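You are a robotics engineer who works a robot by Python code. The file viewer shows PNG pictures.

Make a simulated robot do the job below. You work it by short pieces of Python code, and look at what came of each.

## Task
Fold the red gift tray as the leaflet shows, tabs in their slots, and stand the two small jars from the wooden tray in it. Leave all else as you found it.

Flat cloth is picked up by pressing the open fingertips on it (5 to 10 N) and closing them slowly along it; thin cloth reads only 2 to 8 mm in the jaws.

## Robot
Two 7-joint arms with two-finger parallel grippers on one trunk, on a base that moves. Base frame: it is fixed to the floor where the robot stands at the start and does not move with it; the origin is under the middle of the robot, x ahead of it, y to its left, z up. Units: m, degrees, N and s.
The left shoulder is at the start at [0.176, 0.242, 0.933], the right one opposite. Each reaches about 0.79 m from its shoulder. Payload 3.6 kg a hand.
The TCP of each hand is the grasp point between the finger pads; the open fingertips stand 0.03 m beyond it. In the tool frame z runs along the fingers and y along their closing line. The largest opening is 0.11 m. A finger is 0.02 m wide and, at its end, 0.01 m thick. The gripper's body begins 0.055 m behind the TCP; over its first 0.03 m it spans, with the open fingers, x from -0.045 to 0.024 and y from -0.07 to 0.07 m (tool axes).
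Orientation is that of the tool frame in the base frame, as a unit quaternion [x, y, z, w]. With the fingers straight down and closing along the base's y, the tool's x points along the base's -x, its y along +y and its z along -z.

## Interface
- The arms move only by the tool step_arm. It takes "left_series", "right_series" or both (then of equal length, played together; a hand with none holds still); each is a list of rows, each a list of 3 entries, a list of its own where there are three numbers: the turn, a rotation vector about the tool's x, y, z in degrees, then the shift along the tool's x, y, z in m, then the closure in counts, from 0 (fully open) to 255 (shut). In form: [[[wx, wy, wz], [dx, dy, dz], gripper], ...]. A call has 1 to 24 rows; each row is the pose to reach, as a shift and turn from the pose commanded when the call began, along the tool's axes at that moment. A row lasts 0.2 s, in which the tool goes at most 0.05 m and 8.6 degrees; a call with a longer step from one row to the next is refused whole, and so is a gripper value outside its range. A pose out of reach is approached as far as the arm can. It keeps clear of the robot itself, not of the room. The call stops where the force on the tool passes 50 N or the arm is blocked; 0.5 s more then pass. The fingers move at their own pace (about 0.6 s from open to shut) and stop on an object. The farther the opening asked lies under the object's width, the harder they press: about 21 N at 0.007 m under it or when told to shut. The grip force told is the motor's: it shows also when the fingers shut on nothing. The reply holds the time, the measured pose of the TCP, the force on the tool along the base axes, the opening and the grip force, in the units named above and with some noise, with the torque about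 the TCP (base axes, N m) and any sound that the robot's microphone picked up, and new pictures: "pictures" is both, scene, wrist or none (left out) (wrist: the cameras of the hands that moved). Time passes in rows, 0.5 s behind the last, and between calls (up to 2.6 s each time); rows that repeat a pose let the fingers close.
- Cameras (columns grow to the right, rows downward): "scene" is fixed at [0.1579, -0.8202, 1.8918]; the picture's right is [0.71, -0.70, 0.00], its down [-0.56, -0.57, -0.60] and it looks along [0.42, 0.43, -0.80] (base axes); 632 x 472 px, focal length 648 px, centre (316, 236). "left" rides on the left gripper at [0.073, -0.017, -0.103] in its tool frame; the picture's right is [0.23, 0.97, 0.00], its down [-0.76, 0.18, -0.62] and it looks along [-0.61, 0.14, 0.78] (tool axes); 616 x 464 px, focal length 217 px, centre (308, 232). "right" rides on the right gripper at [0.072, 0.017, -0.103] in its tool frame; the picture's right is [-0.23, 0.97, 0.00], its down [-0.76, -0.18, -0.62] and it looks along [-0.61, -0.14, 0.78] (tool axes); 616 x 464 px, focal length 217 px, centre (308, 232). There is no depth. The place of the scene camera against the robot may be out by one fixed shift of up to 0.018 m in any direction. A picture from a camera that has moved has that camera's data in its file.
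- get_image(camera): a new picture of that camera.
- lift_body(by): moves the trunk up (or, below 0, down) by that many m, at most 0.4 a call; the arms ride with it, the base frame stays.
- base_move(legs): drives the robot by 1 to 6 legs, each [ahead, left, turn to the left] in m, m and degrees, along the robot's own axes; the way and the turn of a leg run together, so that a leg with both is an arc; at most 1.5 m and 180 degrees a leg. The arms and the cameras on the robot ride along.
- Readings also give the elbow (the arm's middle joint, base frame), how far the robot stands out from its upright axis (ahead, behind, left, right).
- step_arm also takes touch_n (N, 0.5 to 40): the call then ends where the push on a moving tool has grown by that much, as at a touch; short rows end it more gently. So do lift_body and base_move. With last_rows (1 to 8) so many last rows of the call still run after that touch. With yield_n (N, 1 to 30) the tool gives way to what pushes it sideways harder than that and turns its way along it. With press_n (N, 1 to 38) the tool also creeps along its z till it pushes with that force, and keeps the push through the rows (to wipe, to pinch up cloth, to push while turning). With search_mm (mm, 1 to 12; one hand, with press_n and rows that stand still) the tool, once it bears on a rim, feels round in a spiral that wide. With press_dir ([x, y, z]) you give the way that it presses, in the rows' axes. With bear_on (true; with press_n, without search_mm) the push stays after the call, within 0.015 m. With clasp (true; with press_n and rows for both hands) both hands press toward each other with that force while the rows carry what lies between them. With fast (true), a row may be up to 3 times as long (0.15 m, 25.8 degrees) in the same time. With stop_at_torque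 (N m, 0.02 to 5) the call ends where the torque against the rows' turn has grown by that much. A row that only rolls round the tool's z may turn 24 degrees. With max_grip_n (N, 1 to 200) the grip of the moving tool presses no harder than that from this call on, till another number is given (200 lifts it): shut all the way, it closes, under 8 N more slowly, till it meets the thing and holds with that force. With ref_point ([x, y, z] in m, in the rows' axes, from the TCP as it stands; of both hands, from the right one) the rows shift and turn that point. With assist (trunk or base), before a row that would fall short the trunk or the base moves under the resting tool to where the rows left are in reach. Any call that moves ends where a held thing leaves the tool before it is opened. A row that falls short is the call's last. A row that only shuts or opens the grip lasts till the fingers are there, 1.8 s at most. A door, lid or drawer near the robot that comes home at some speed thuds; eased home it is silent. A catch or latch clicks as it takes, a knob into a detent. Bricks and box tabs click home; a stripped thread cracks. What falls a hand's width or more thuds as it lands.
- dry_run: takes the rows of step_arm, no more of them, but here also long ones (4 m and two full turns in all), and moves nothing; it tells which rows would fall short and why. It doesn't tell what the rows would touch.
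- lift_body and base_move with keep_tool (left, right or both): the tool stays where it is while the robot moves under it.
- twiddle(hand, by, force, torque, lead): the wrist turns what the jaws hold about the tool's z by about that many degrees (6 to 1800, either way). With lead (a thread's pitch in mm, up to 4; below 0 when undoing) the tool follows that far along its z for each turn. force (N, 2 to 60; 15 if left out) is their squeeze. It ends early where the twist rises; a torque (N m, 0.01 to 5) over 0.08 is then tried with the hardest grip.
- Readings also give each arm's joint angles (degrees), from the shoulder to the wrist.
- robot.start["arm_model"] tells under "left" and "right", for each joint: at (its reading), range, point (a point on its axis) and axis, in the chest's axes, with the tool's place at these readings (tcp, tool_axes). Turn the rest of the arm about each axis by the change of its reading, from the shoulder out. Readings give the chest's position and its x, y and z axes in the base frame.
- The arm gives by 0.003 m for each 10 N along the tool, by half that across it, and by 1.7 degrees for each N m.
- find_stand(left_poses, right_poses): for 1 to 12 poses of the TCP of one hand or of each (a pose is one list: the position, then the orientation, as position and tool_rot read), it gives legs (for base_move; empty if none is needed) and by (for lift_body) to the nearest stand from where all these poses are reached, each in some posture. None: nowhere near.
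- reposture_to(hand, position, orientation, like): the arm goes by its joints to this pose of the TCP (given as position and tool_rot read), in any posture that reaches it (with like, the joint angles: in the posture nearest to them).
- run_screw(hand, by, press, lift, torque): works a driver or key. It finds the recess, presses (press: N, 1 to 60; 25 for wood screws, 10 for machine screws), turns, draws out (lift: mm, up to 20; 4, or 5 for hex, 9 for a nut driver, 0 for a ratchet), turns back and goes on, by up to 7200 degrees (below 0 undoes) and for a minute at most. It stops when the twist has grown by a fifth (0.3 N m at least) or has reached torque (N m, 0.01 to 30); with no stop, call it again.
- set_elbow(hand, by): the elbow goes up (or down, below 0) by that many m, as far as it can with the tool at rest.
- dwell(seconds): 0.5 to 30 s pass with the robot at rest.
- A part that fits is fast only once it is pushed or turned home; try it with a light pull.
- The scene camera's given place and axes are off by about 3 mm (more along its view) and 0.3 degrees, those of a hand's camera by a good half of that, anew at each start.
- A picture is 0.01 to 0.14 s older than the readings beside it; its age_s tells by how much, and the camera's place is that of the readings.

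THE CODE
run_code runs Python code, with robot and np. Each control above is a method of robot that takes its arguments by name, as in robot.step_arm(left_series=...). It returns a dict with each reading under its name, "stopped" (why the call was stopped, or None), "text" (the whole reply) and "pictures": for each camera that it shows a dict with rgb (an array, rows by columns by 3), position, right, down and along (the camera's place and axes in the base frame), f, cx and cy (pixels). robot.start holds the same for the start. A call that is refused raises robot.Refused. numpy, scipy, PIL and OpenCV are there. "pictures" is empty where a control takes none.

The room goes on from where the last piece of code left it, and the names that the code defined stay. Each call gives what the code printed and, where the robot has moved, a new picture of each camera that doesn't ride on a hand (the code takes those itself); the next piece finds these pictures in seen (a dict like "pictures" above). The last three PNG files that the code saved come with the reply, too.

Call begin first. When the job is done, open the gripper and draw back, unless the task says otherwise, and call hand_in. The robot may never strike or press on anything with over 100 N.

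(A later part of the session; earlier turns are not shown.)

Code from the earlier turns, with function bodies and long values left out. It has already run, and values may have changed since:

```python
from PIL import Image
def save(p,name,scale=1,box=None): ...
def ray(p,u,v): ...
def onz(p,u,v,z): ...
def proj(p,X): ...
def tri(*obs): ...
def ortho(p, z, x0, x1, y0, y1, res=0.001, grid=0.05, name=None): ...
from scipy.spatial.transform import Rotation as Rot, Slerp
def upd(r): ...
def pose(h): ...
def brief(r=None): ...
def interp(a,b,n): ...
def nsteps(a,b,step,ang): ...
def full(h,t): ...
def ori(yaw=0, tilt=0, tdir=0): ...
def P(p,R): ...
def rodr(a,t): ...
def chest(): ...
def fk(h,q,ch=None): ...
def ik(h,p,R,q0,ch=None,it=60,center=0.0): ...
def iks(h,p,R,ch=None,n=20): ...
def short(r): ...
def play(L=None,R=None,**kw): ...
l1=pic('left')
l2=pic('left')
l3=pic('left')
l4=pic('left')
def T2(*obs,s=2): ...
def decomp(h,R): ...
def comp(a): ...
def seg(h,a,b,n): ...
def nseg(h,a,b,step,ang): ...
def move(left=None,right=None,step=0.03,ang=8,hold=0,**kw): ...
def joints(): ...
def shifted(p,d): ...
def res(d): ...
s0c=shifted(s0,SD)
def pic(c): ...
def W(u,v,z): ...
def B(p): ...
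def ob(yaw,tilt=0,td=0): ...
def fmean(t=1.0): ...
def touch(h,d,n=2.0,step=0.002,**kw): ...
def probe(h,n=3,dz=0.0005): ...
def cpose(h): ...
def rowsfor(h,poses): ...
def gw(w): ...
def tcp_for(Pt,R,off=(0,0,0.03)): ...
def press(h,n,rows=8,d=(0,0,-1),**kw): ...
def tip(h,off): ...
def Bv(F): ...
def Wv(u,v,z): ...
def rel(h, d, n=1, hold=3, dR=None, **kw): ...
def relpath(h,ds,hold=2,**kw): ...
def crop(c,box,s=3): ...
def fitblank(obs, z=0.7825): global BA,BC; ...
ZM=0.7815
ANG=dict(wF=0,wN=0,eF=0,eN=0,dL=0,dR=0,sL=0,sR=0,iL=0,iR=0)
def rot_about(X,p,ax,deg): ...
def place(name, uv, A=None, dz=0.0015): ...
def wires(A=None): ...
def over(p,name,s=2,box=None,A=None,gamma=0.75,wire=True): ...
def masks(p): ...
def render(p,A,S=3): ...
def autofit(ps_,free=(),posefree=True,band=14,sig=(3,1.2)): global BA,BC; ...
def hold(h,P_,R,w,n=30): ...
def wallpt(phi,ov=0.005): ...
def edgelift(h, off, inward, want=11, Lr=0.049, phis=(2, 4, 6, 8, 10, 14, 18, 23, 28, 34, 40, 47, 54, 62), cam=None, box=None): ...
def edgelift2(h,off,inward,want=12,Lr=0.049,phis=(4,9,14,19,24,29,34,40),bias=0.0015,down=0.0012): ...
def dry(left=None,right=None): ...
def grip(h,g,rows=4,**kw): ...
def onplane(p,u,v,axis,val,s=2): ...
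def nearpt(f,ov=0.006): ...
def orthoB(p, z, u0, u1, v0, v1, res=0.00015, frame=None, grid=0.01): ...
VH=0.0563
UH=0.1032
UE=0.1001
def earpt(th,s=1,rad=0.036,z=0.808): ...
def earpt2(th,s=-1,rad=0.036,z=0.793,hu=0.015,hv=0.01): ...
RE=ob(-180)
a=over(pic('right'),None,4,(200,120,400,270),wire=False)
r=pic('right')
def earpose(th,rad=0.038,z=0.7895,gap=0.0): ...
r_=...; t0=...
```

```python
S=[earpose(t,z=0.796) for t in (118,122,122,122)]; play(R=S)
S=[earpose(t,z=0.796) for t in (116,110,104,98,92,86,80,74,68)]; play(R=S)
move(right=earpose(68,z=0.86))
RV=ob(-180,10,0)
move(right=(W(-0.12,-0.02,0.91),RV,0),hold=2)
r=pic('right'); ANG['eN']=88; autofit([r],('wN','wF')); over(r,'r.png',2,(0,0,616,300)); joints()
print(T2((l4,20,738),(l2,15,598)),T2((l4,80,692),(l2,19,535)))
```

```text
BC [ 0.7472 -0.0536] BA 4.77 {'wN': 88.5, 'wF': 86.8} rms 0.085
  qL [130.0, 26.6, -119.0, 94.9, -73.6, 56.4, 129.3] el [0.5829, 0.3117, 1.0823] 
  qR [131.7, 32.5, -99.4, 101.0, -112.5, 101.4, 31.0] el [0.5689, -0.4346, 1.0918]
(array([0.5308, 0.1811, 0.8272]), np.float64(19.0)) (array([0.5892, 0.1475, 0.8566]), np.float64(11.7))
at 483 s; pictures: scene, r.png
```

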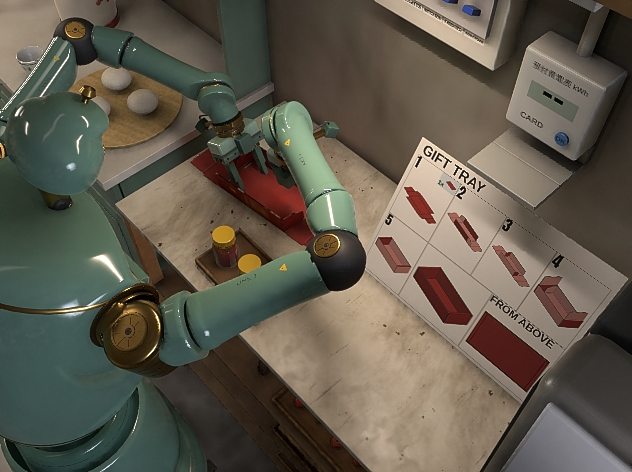

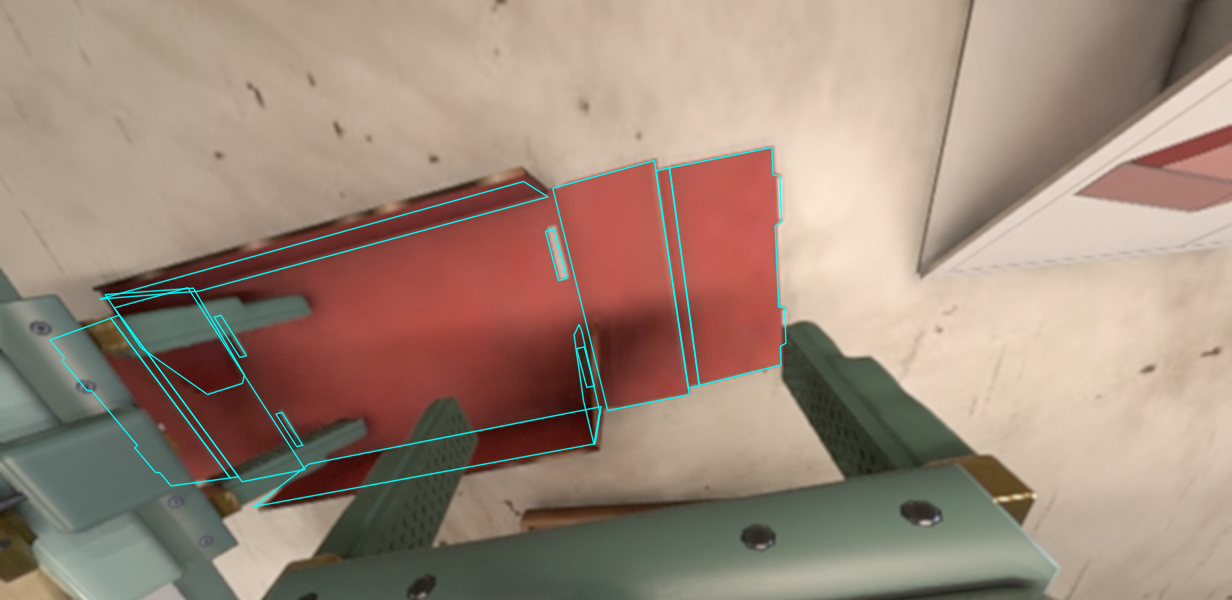

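```python
def plane(p,a,b,s=2):
    o,d1=ray(p,a[0]/s,a[1]/s); _,d2=ray(p,b[0]/s,b[1]/s); n=np.cross(d1,d2); return n/np.linalg.norm(n),o
pl=[plane(l4,(55,0),(20,738)),plane(l1,(107,0),(152,540)),plane(s0c,(103,182),(273,83),1)]
for x in(0.55,0.85):
    A=np.array([n[1:] for n,o in pl]); b=np.array([n@o-n[0]*x for n,o in pl]); print(x,np.linalg.lstsq(A,b,rcond=None)[:2])
for z in(0.80,0.82): print('hutch',onz(s0c,233,101,z),onz(l1,80/2,52/2,z))
```

```text
0.55 (array([0.1703, 0.8509]), array([0.]))
0.85 (array([0.1953, 0.8138]), array([0.]))
hutch [0.8745 0.2228 0.8   ] [0.8712 0.2189 0.8   ]
hutch [0.8614 0.204  0.82  ] [0.8665 0.2007 0.82  ]
at 483 s; pictures: none, as the robot has not moved
```

```python
BC=np.array([0.7465,-0.054]); BA=4.7; ANG.update(wF=87,wN=88.5,eN=89)
rel('left',[0,0,0.03],3,hold=0)
move(left=(tcp_for(W(0.05,0,0.87),ob(270,24,-90)),ob(270,24,-90)))
r_=move(left=(W(0.14,0.0,0.94),ob(180,15,-90),0)); joints()
RP=ob(-270,15,90)
move(right=(W(-0.09,0.03,0.93),ob(-270,5,90),gw(0.03)))
move(right=(tcp_for(W(-0.045,0.0575,0.85),RP),RP),hold=1)
r_=move(right=(tcp_for(W(-0.035,0.0575,0.802),RP),RP),step=0.01,touch_n=4); brief(r_); joints()
l=pic('left'); r=pic('right'); autofit([l],('wN','wF')); over(l,'l.png',2); over(r,'r.png',2,(0,0,616,300));
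```

```text
qL [143.3, 34.9, -113.9, 95.3, -80.5, 85.2, 31.8] el [0.5364, 0.3524, 1.1379] 
  qR [131.0, 32.4, -99.6, 100.8, -112.6, 100.9, 31.0] el [0.5698, -0.4339, 1.0937]
t=494.6 stop=None
  l p=[0.7327 0.0846 0.9401] F=[-0.2, 0.0, -0.1] T=[-0.01, -0.03, -0.05] w=0.1101 g=0.1
  r p=[ 0.8085 -0.0912  0.8328] F=[0.0, -0.3, -0.4] T=[-0.01, 0.01, -0.05] w=0.0308 g=0.0
  qL [143.4, 34.9, -113.9, 95.4, -80.5, 85.2, 32.2] el [0.5347, 0.3496, 1.1417] 
  qR [110.1, 16.3, -86.5, 68.6, -111.5, 98.2, 107.3] el [0.611, -0.3493, 1.0014]
BC [ 0.7448 -0.0535] BA 4.40 {'wN': 88.5, 'wF': 84.5} rms 0.118
at 495 s; pictures: scene, l.png, r.png
```

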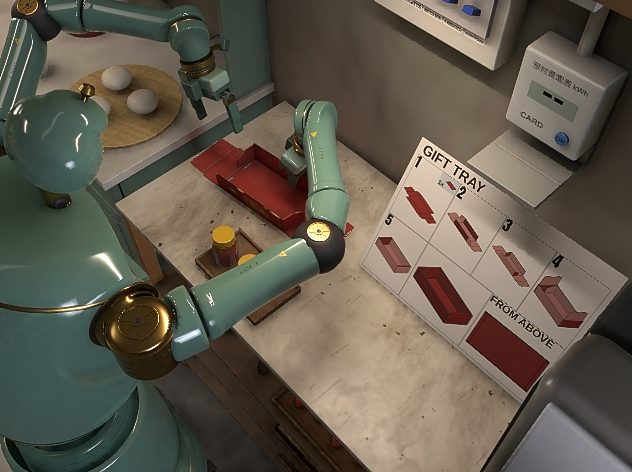

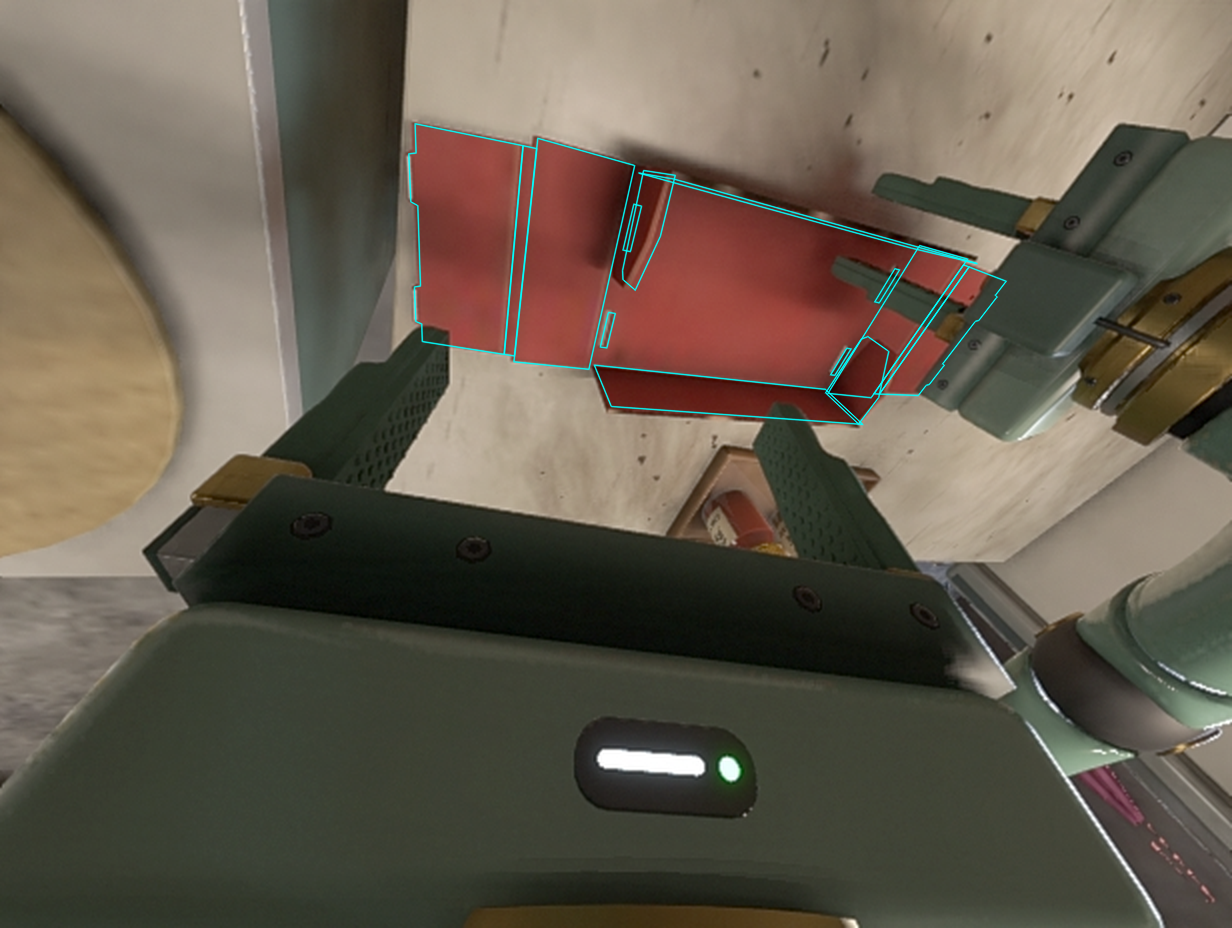

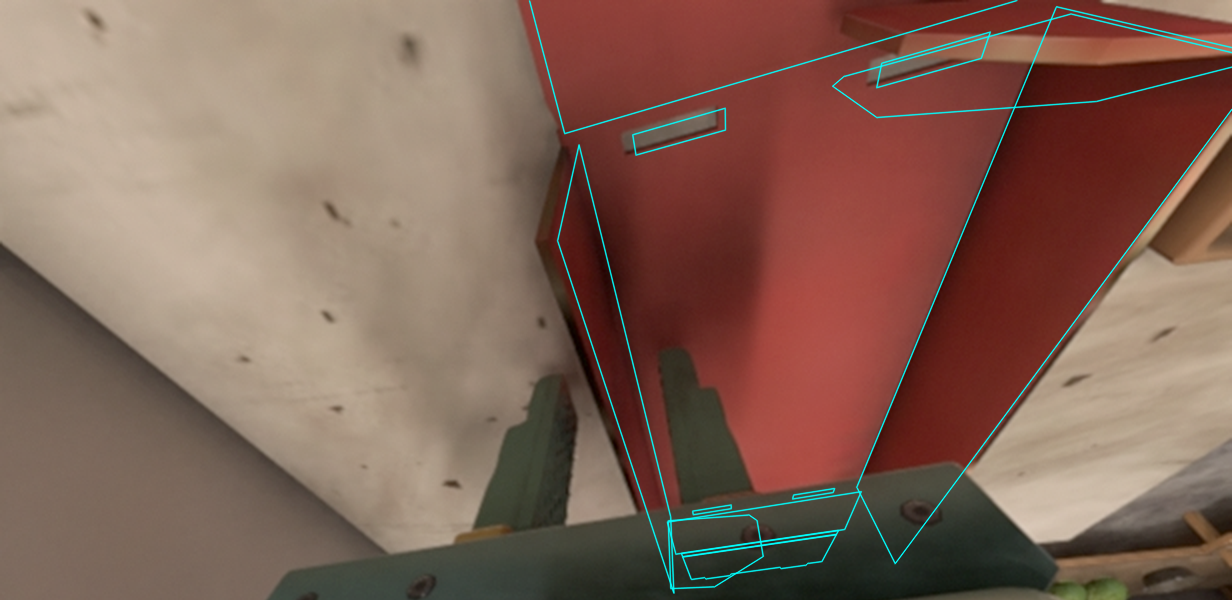

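```python
pl=[plane(l4,(55,0),(20,738)),plane(l,(241,0),(288,420)),plane(l3,(0,0),(0,1))][:2]+[plane(l1,(107,0),(152,540))]
for x in(0.55,0.85):
    A=np.array([n[1:] for n,o in pl]); b=np.array([n@o-n[0]*x for n,o in pl]); print(x,np.linalg.lstsq(A,b,rcond=None)[:2])
ANG.update(wF=87,wN=88.5,eN=79,eF=84); BC=np.array([0.7462,-0.054]); BA=4.6
r_=grip('right',255); brief(r_)
rel('right',[0,0,0.045],4)
def carry(h,newBC,newBA,dz=0,**kw):
    global BC,BA
    p,R_=cpose(h); b=B(p); dA=newBA-BA; BC=np.array(newBC,float); BA=newBA
    return move(**{h:(W(b[0],b[1],b[2]+dz),Rot.from_euler('z',dA,degrees=True)*R_)},**kw)
r_=carry('right',[0.755,-0.072],19,step=0.01,ang=4,hold=1); brief(r_); joints()
l=pic('left'); ZM0=ZM; ZM=ZM0+0.045; over(l,'l.png',2); over(pic('scene'),'s.png',5,(170,110,390,290)); ZM=ZM0
```

```text
0.55 (array([0.212 , 0.8031]), array([0.]))
0.85 (array([0.2032, 0.8047]), array([0.]))
t=495.8 stop=None
  l p=[0.7327 0.0846 0.9402] F=[0.8, 0.5, -0.3] T=[0.02, 0.02, 0.02] w=0.1101 g=0.1
  r p=[ 0.8083 -0.0909  0.8315] F=[-0.2, 0.7, -0.1] T=[0.0, -0.01, -0.03] w=0.0018 g=21.2
t=498.9 stop=None
  l p=[0.7327 0.0847 0.9401] F=[-0.2, 0.0, 0.1] T=[0.01, -0.01, 0.01] w=0.1101 g=0.1
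  r p=[ 0.8245 -0.0925  0.8768] F=[-0.7, 0.0, -0.5] T=[0.0, -0.01, 0.0] w=0.0018 g=20.3
  qL [143.4, 34.9, -113.9, 95.4, -80.5, 85.2, 32.2] el [0.5347, 0.3496, 1.1417] 
  qR [116.4, 10.6, -89.3, 54.5, -106.4, 107.0, 81.5] el [0.6117, -0.319, 1.0377]
at 499 s; pictures: scene, l.png, s.png
```

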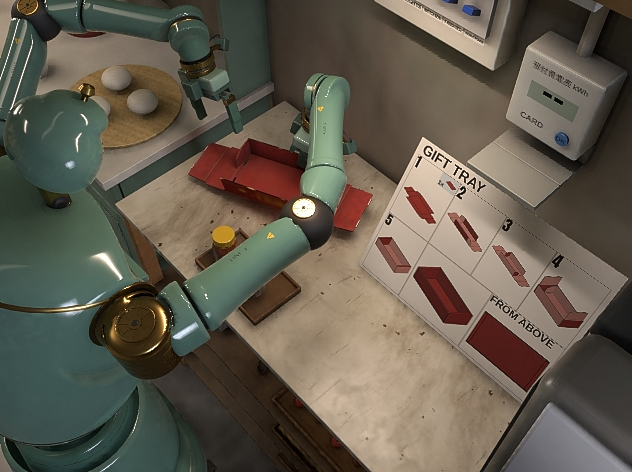

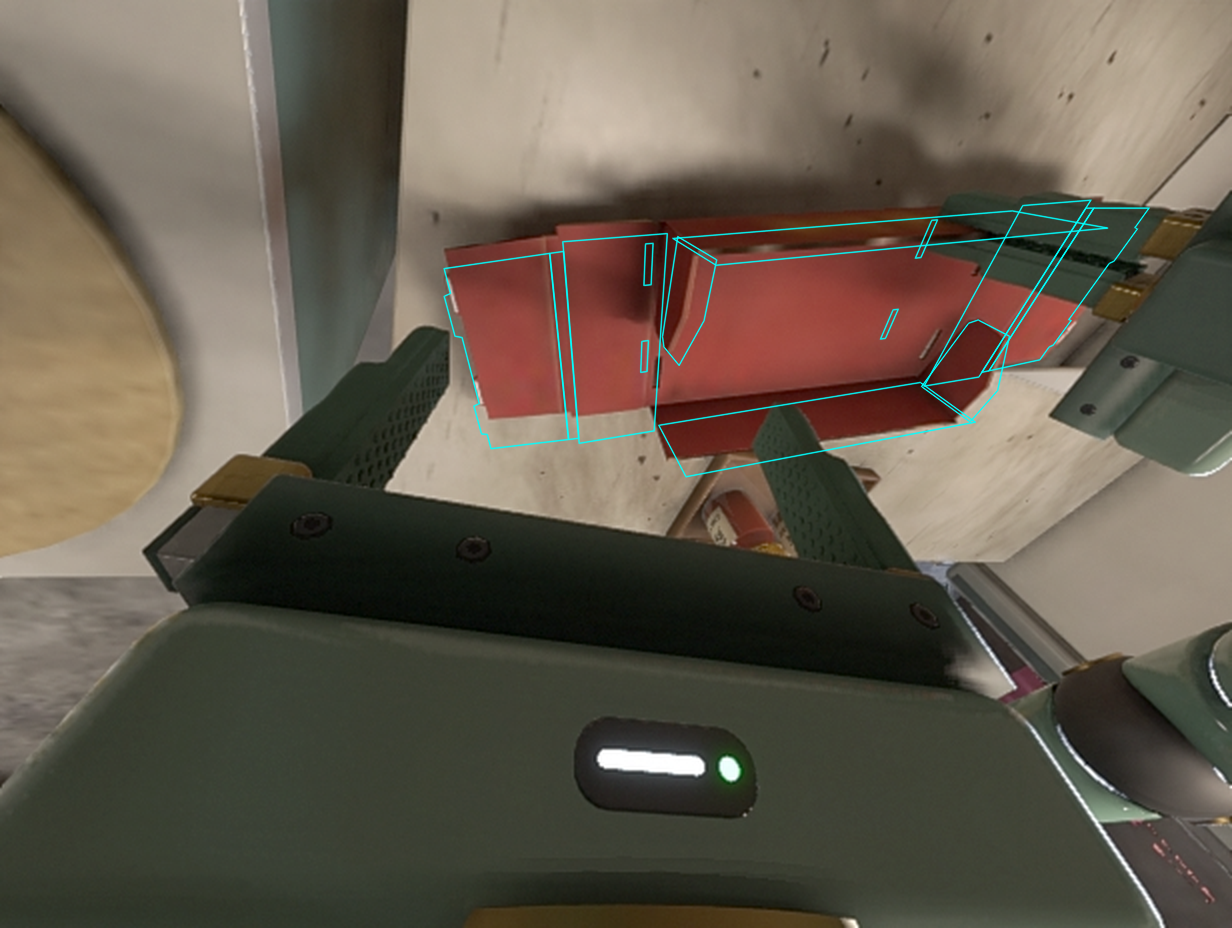

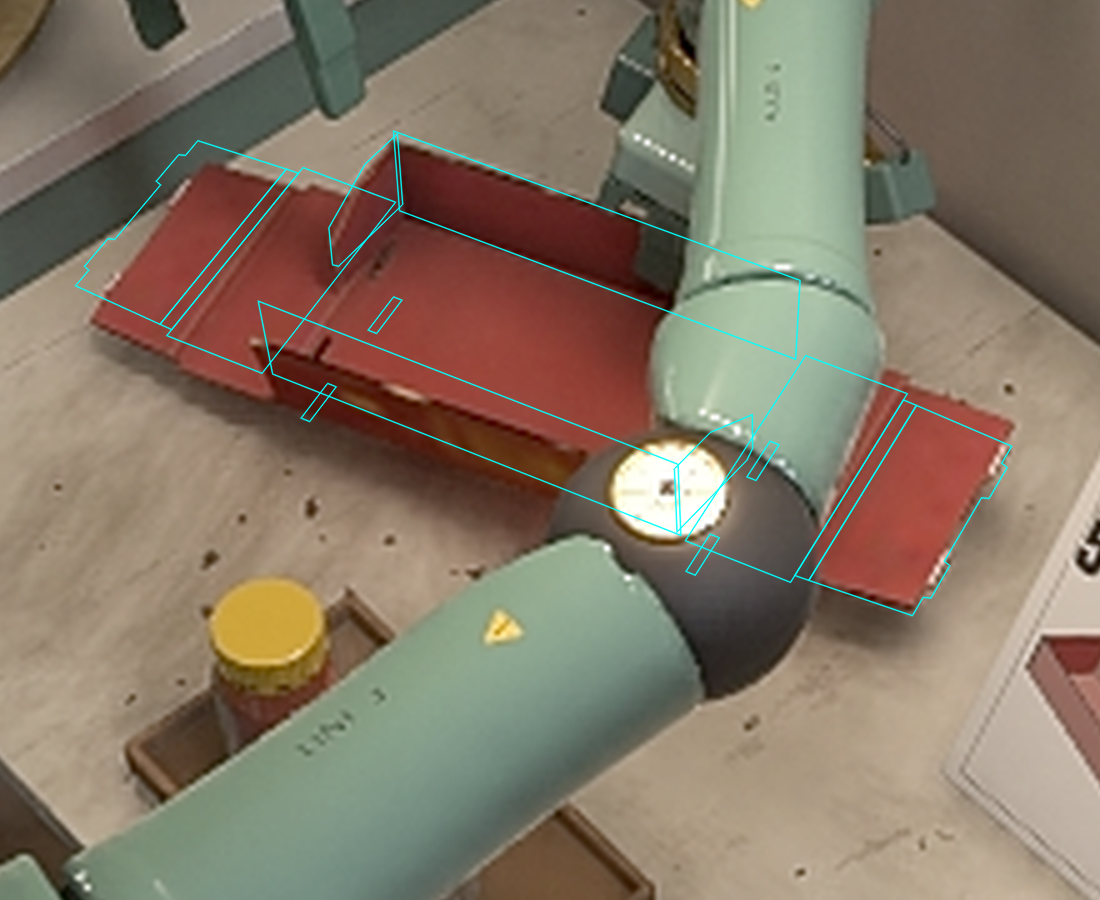

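```python
s=pic('scene'); l=pic('left')
for a,b in(((444,249),(207,163)),((488,419),(91,321))):
    X,e=tri((l,a[0]/2,a[1]/2),(s,170+b[0]/5,110+b[1]/5)); print(B(X),e)
```

```text
[0.2037 0.0537 0.8109] [array([ 0.1, -0.1]), array([-0.1, -0. ])]
[ 0.2035 -0.0474  0.8021] [array([ 0.4, -0.3]), array([-0.3, -0.1])]
at 499 s; pictures: none, as the robot has not moved
```

```python
rel('right',[0,0,0.018],3)
RS=ob(180,35,-90)
print(RS.apply([0,1,0]), Bv(RS.apply([0,10,0])))
OBL=(0,-0.055,0.03) if Bv(RS.apply([0,10,0]))[0]<0 else (0,0.055,0.03)
print(OBL)
r_=move(left=(tcp_for(W(0.235,0.003,0.85),RS,OBL),RS,0)); brief(r_); joints()
r_=move(left=(tcp_for(W(0.215,0.003,0.812),RS,OBL),RS,0),step=0.01,touch_n=4)
r_=move(left=(tcp_for(W(0.205,0.003,0.792),RS,OBL),RS,0),step=0.01,touch_n=4)
r_=move(left=(tcp_for(W(0.187,0.003,0.790),RS,OBL),RS,0),step=0.005,touch_n=3); brief(r_); joints(); print(tip('left',OBL))
over(pic('left'),'l.png',2,(0,0,616,300),wire=False); over(pic('scene'),'s.png',5,(170,110,390,290),wire=False);
```

```text
[ 0.2667 -0.7745  0.5736] [-8.2  0.   5.7]
(0, -0.055, 0.03)
t=501.4 stop=None
  l p=[0.6922 0.1239 0.9053] F=[-0.6, 1.3, 1.1] T=[0.03, -0.02, 0.03] w=0.1101 g=0.1
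  r p=[ 0.8254 -0.0939  0.8955] F=[-1.5, -0.8, 0.2] T=[-0.04, -0.04, 0.02] w=0.0018 g=21.3
  qL [140.7, 59.2, -114.3, 118.0, -79.9, 60.1, 53.0] el [0.4684, 0.449, 1.0809] 
  qR [119.1, 10.4, -89.9, 53.8, -105.3, 109.0, 80.5] el [0.6095, -0.318, 1.0461]
t=506.3 stop=None
  l p=[0.7069 0.0803 0.8481] F=[0.5, -0.4, -0.6] T=[0.0, -0.01, 0.01] w=0.1100 g=0.0
  r p=[ 0.8255 -0.0936  0.8955] F=[0.2, -1.1, -0.6] T=[-0.01, 0.0, 0.01] w=0.0018 g=21.3
  qL [131.9, 50.6, -115.5, 116.6, -87.3, 48.9, 64.6] el [0.5126, 0.4177, 1.0674] 
  qR [119.1, 10.4, -89.9, 53.7, -105.3, 109.0, 80.4] el [0.6095, -0.318, 1.0461]
[0.1874 0.0041 0.7919]
at 506 s; pictures: scene, l.png, s.png
```

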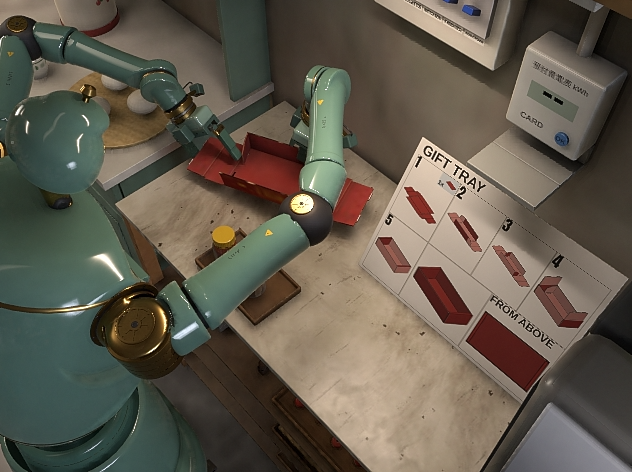

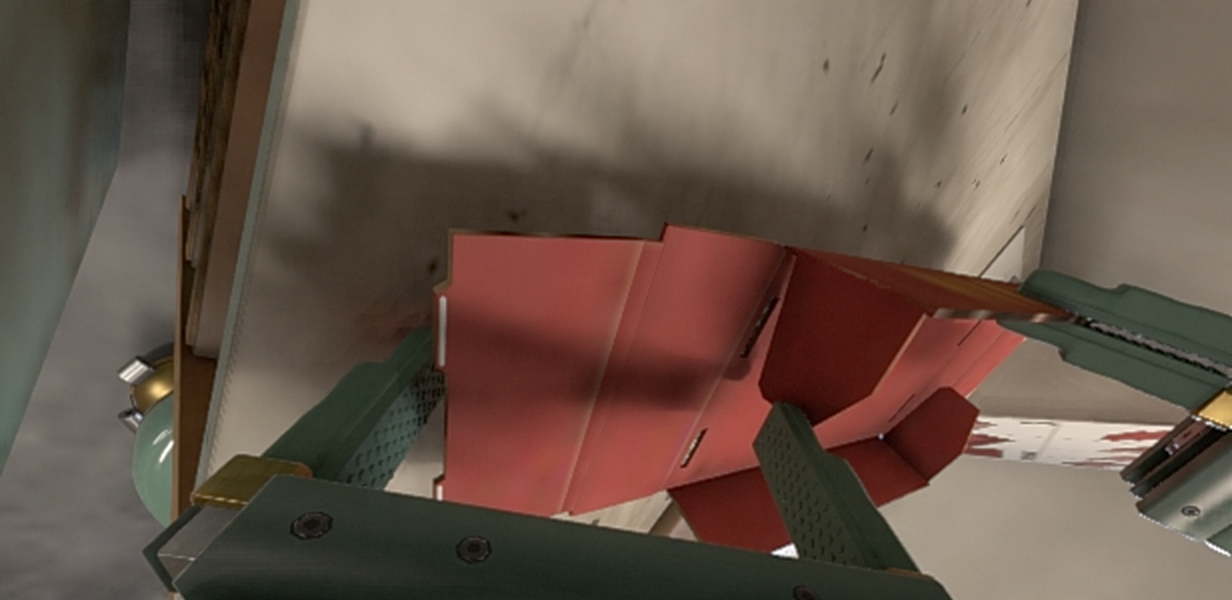

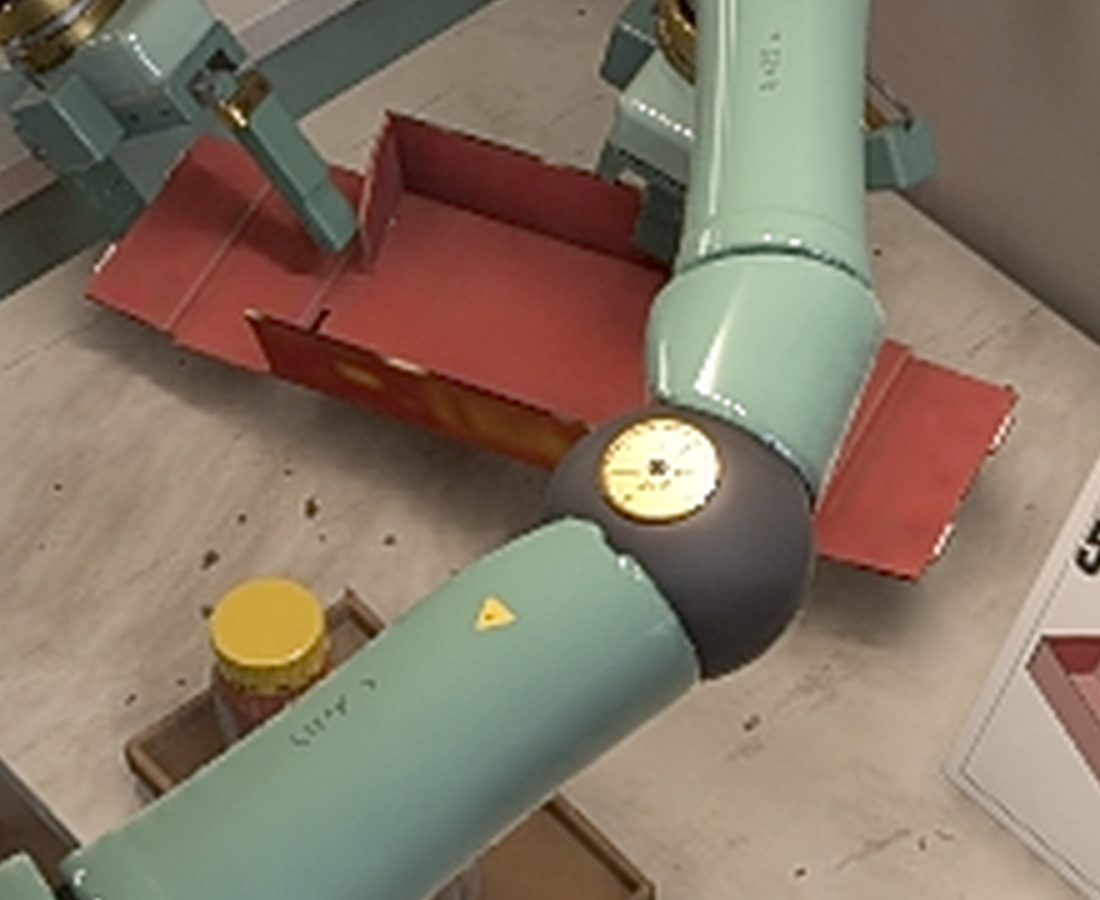

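```python
r_=rel('right',[0,0,-0.045],12,hold=2); print(Bv(r_['right_force']),Bv(r_['left_force']))
r_=rel('right',[0,0,-0.014],7,hold=2); print(Bv(r_['right_force']),Bv(r_['left_force']))
for i in range(8):
    r_=rel('right',[0,0,-0.0015],1,hold=3); print(tip('right',(0,0,0.03)),Bv(r_['right_force']),Bv(r_['left_force']))
    if r_['right_force'][2]>8: break
ANG.update(dL=12,sL=3,iL=3); l=pic('left'); s=pic('scene'); r=pic('right'); autofit([s],('dL',)); autofit([l],('dL','iL'))
over(l,'l.png',2,(0,0,616,300)); over(s,'s.png',5,(170,110,390,290));
```

```text
[-0.8 -0.4  0.3] [-0.1 -0.   0. ]
[-2.  -0.4  4.1] [ 2.8 -0.3  1. ]
[-0.0339  0.0588  0.8066] [-3.  -0.3  2.4] [ 1.8 -0.3  0.1]
[-0.034   0.0592  0.8046] [-1.4 -0.7  2.4] [ 2.3 -0.5 -0.6]
[-0.0343  0.0581  0.8031] [-1.8  0.3  2.7] [1.5 0.1 0.2]
[-0.0345  0.0584  0.8028] [-1.9 -0.7  5.4] [ 1.8 -0.1 -0.1]
[-0.0344  0.0585  0.8028] [-2.  -1.   7.5] [ 1.2  1.2 -0.1]
[-0.0344  0.0585  0.8028] [-1.5 -0.2 10.1] [1.2 0.6 0. ]
BC [ 0.7573 -0.0676] BA 20.12 {'dL': 13.4} rms 0.216
BC [ 0.7567 -0.0669] BA 19.71 {'dL': 10.5, 'iL': 5.5} rms 0.210
at 517 s; pictures: scene, l.png, s.png
```

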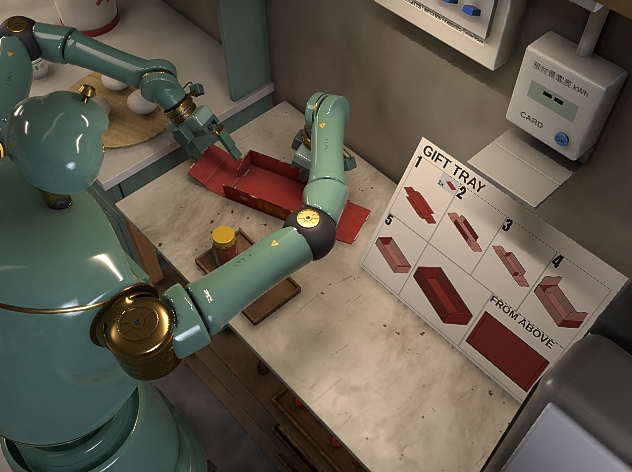

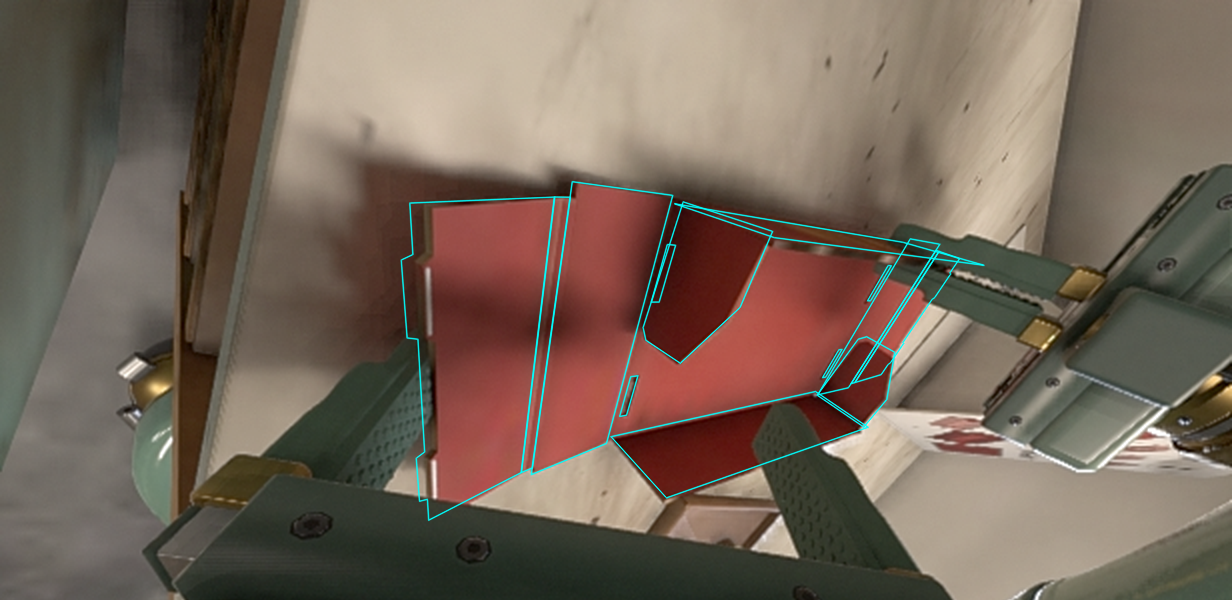

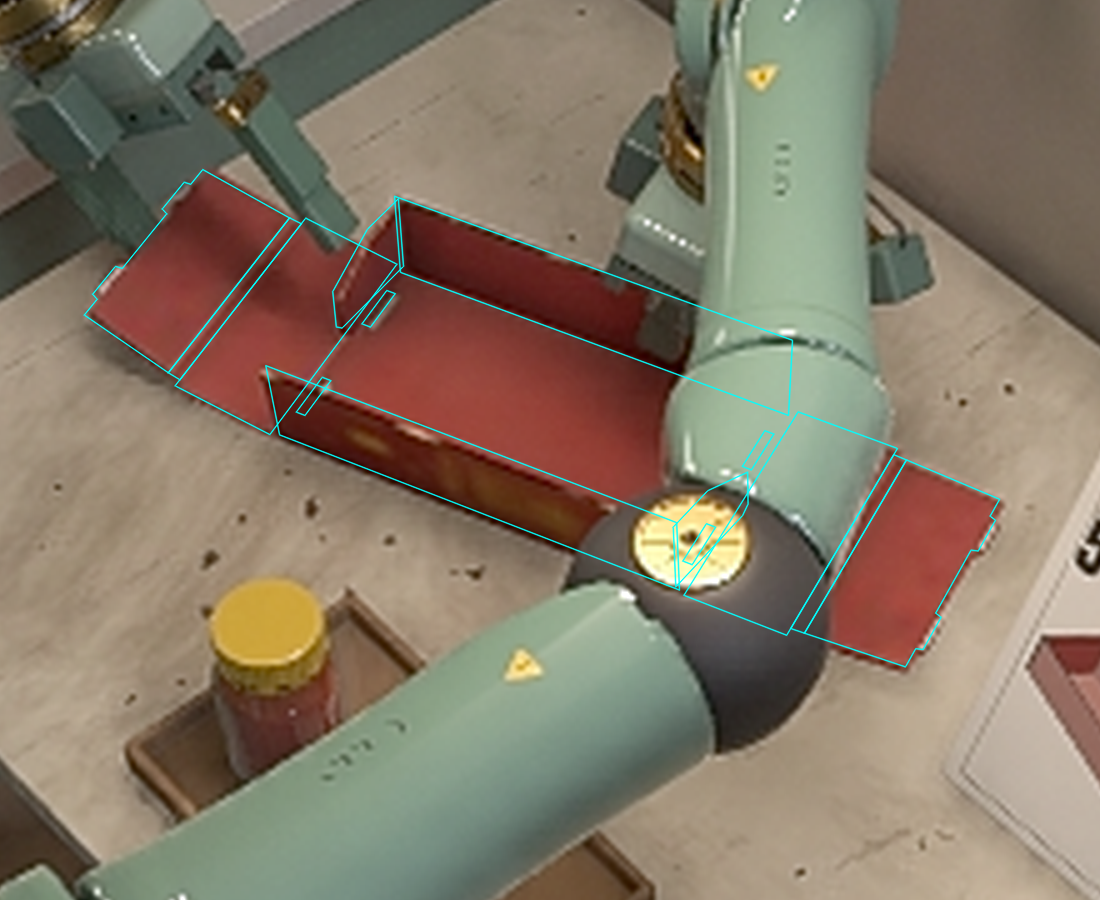

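```python
BC=np.array([0.757,-0.0675]); BA=19.8
print(tip('left',OBL))
RS=ob(180,35,-90)
def endpose(ang,rad,w,R_,s=1,off=None):
    a=np.radians(ang); off=off or (0,-w/2,0.03)
    return (tcp_for(W(s*(UH+rad*np.cos(a)),0.0,ZM+rad*np.sin(a)),R_,off),R_,gw(w))
ims=[]
for angs,rad in (([10,13,16,19,22,25],0.079),([29,33,37,41,45],0.078),([49,53,57,61,65],0.076),([69,73,77,81],0.074)):
    S=[endpose(a,rad,0.11,RS) for a in angs]
    r_=play(L=S+[S[-1]]*2); print(angs[-1],tip('left',OBL),Bv(r_['left_force']),Bv(r_['right_force']),r_['stopped'],short(r_))
    ims.append(over(pic('left'),None,2,(130,40,500,290),wire=False))
    if np.linalg.norm(r_['left_force'])>7 or short(r_): break
while len(ims)<4: ims.append(ims[-1]*0)
Image.fromarray(np.vstack([np.hstack(ims[:2]),np.hstack(ims[2:])])).save('l.png'); over(pic('scene'),'s.png',5,(170,110,390,290),wire=False);
```

```text
[0.1843 0.0026 0.7922]
25 [ 0.1757 -0.0007  0.8128] [ 0.6  0.  -0.8] [-1.8 -0.4  9.3] None False
45 [ 0.1573 -0.0001  0.8375] [ 0.7  0.  -1. ] [-1.6 -0.5  9.8] None False
65 [0.1367 0.0003 0.8506] [ 1.3 -0.3  0.6] [-2.  -1.   8.7] None False
81 [0.1139 0.0014 0.8529] [ 0.7 -1.   0.5] [-1.6  0.1  9.8] None False
at 523 s; pictures: scene, l.png, s.png
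```

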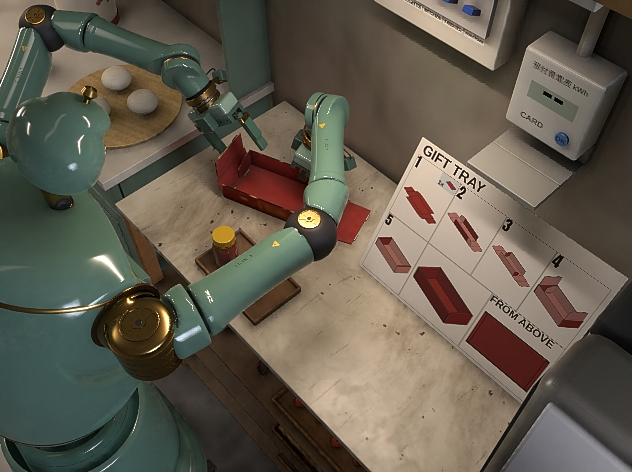

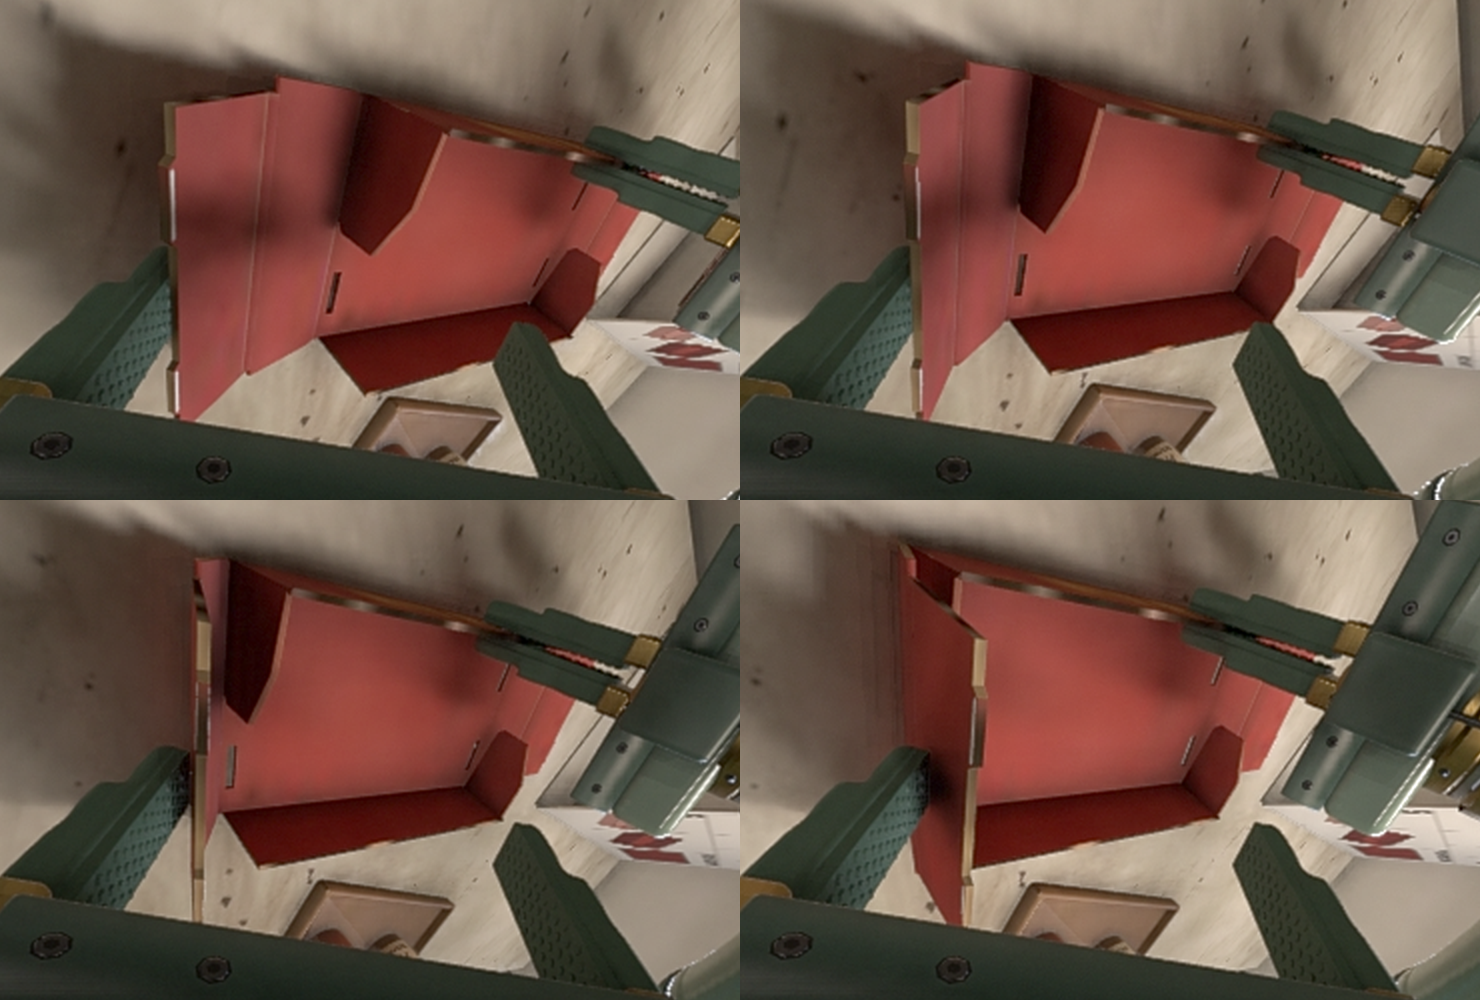

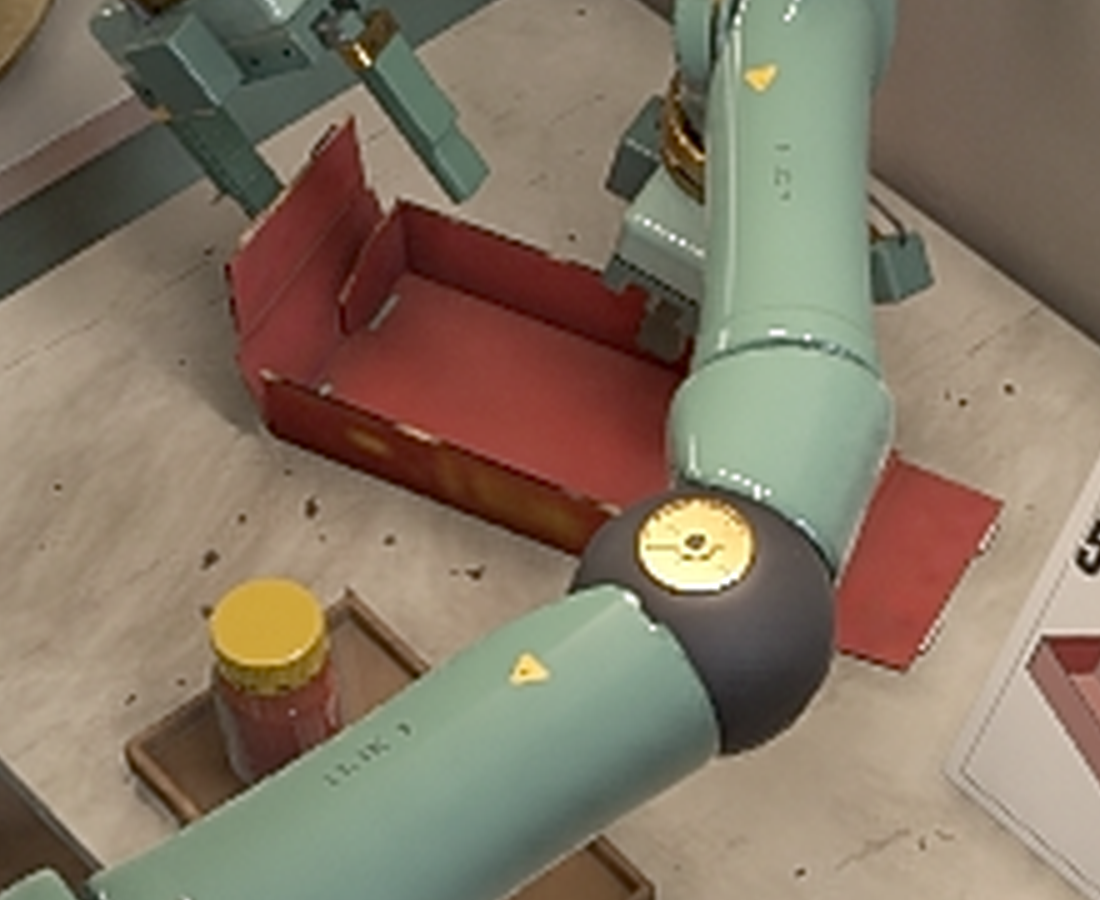

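```python
def bpose(u,z,w,R_,s=1,v=0.0): return (tcp_for(W(s*u,v,z),R_,(0,-w/2,0.03)),R_,gw(w))
move(left=bpose(0.15,0.845,0.11,RS),step=0.008)
RS2=ob(180,25,-90)
move(left=bpose(0.145,0.818,0.08,RS2),step=0.008,hold=2)
a=over(pic('left'),None,2,(130,40,500,290),wire=False)
S=[bpose(u,z,0.08,RS2) for u,z in((0.138,0.816),(0.131,0.817),(0.124,0.819),(0.118,0.821),(0.113,0.822),(0.109,0.8225),(0.107,0.8225))]
r_=play(L=S+[S[-1]]*2); print(tip('left',(0,-0.04,0.03)),Bv(r_['left_force']),Bv(r_['right_force']),short(r_))
for i in range(6):
    r_=rel('left',Wv(-0.0015,0,0),1,hold=3); print(tip('left',(0,-0.04,0.03)),Bv(r_['left_force']),Bv(r_['right_force']))
    if Bv(r_['left_force'])[0]>6: break
b=over(pic('left'),None,2,(130,40,500,290),wire=False)
Image.fromarray(np.hstack([a,b])).save('l.png'); ANG.update(dL=90,sL=0,iL=0,eF=90); over(pic('scene'),'s.png',5,(170,110,390,290));
```

```text
[ 0.1072 -0.001   0.8227] [2.4 1.2 1.1] [-1.7 -0.5  9.8] False
[ 0.1044 -0.0004  0.8225] [ 2.  -0.1 -0.2] [-1.5 -0.8  9.6]
[ 0.1046 -0.0003  0.8224] [ 2.5 -0.6  0.5] [-1.8 -0.5  9.2]
[ 0.1027 -0.0005  0.8225] [2.  0.4 0.8] [-1.6 -0.7 10. ]
[ 0.1015 -0.0008  0.8221] [1.2 1.5 0.3] [-1.3 -1.9  9.8]
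[ 0.0999 -0.0012  0.8232] [ 3.1  0.3 -0.7] [-1.9 -0.7  9. ]
[ 0.0999 -0.0006  0.8233] [ 5.  -0.3 -0.4] [-2.5 -0.8  9.7]
at 534 s; pictures: scene, l.png, s.png
```

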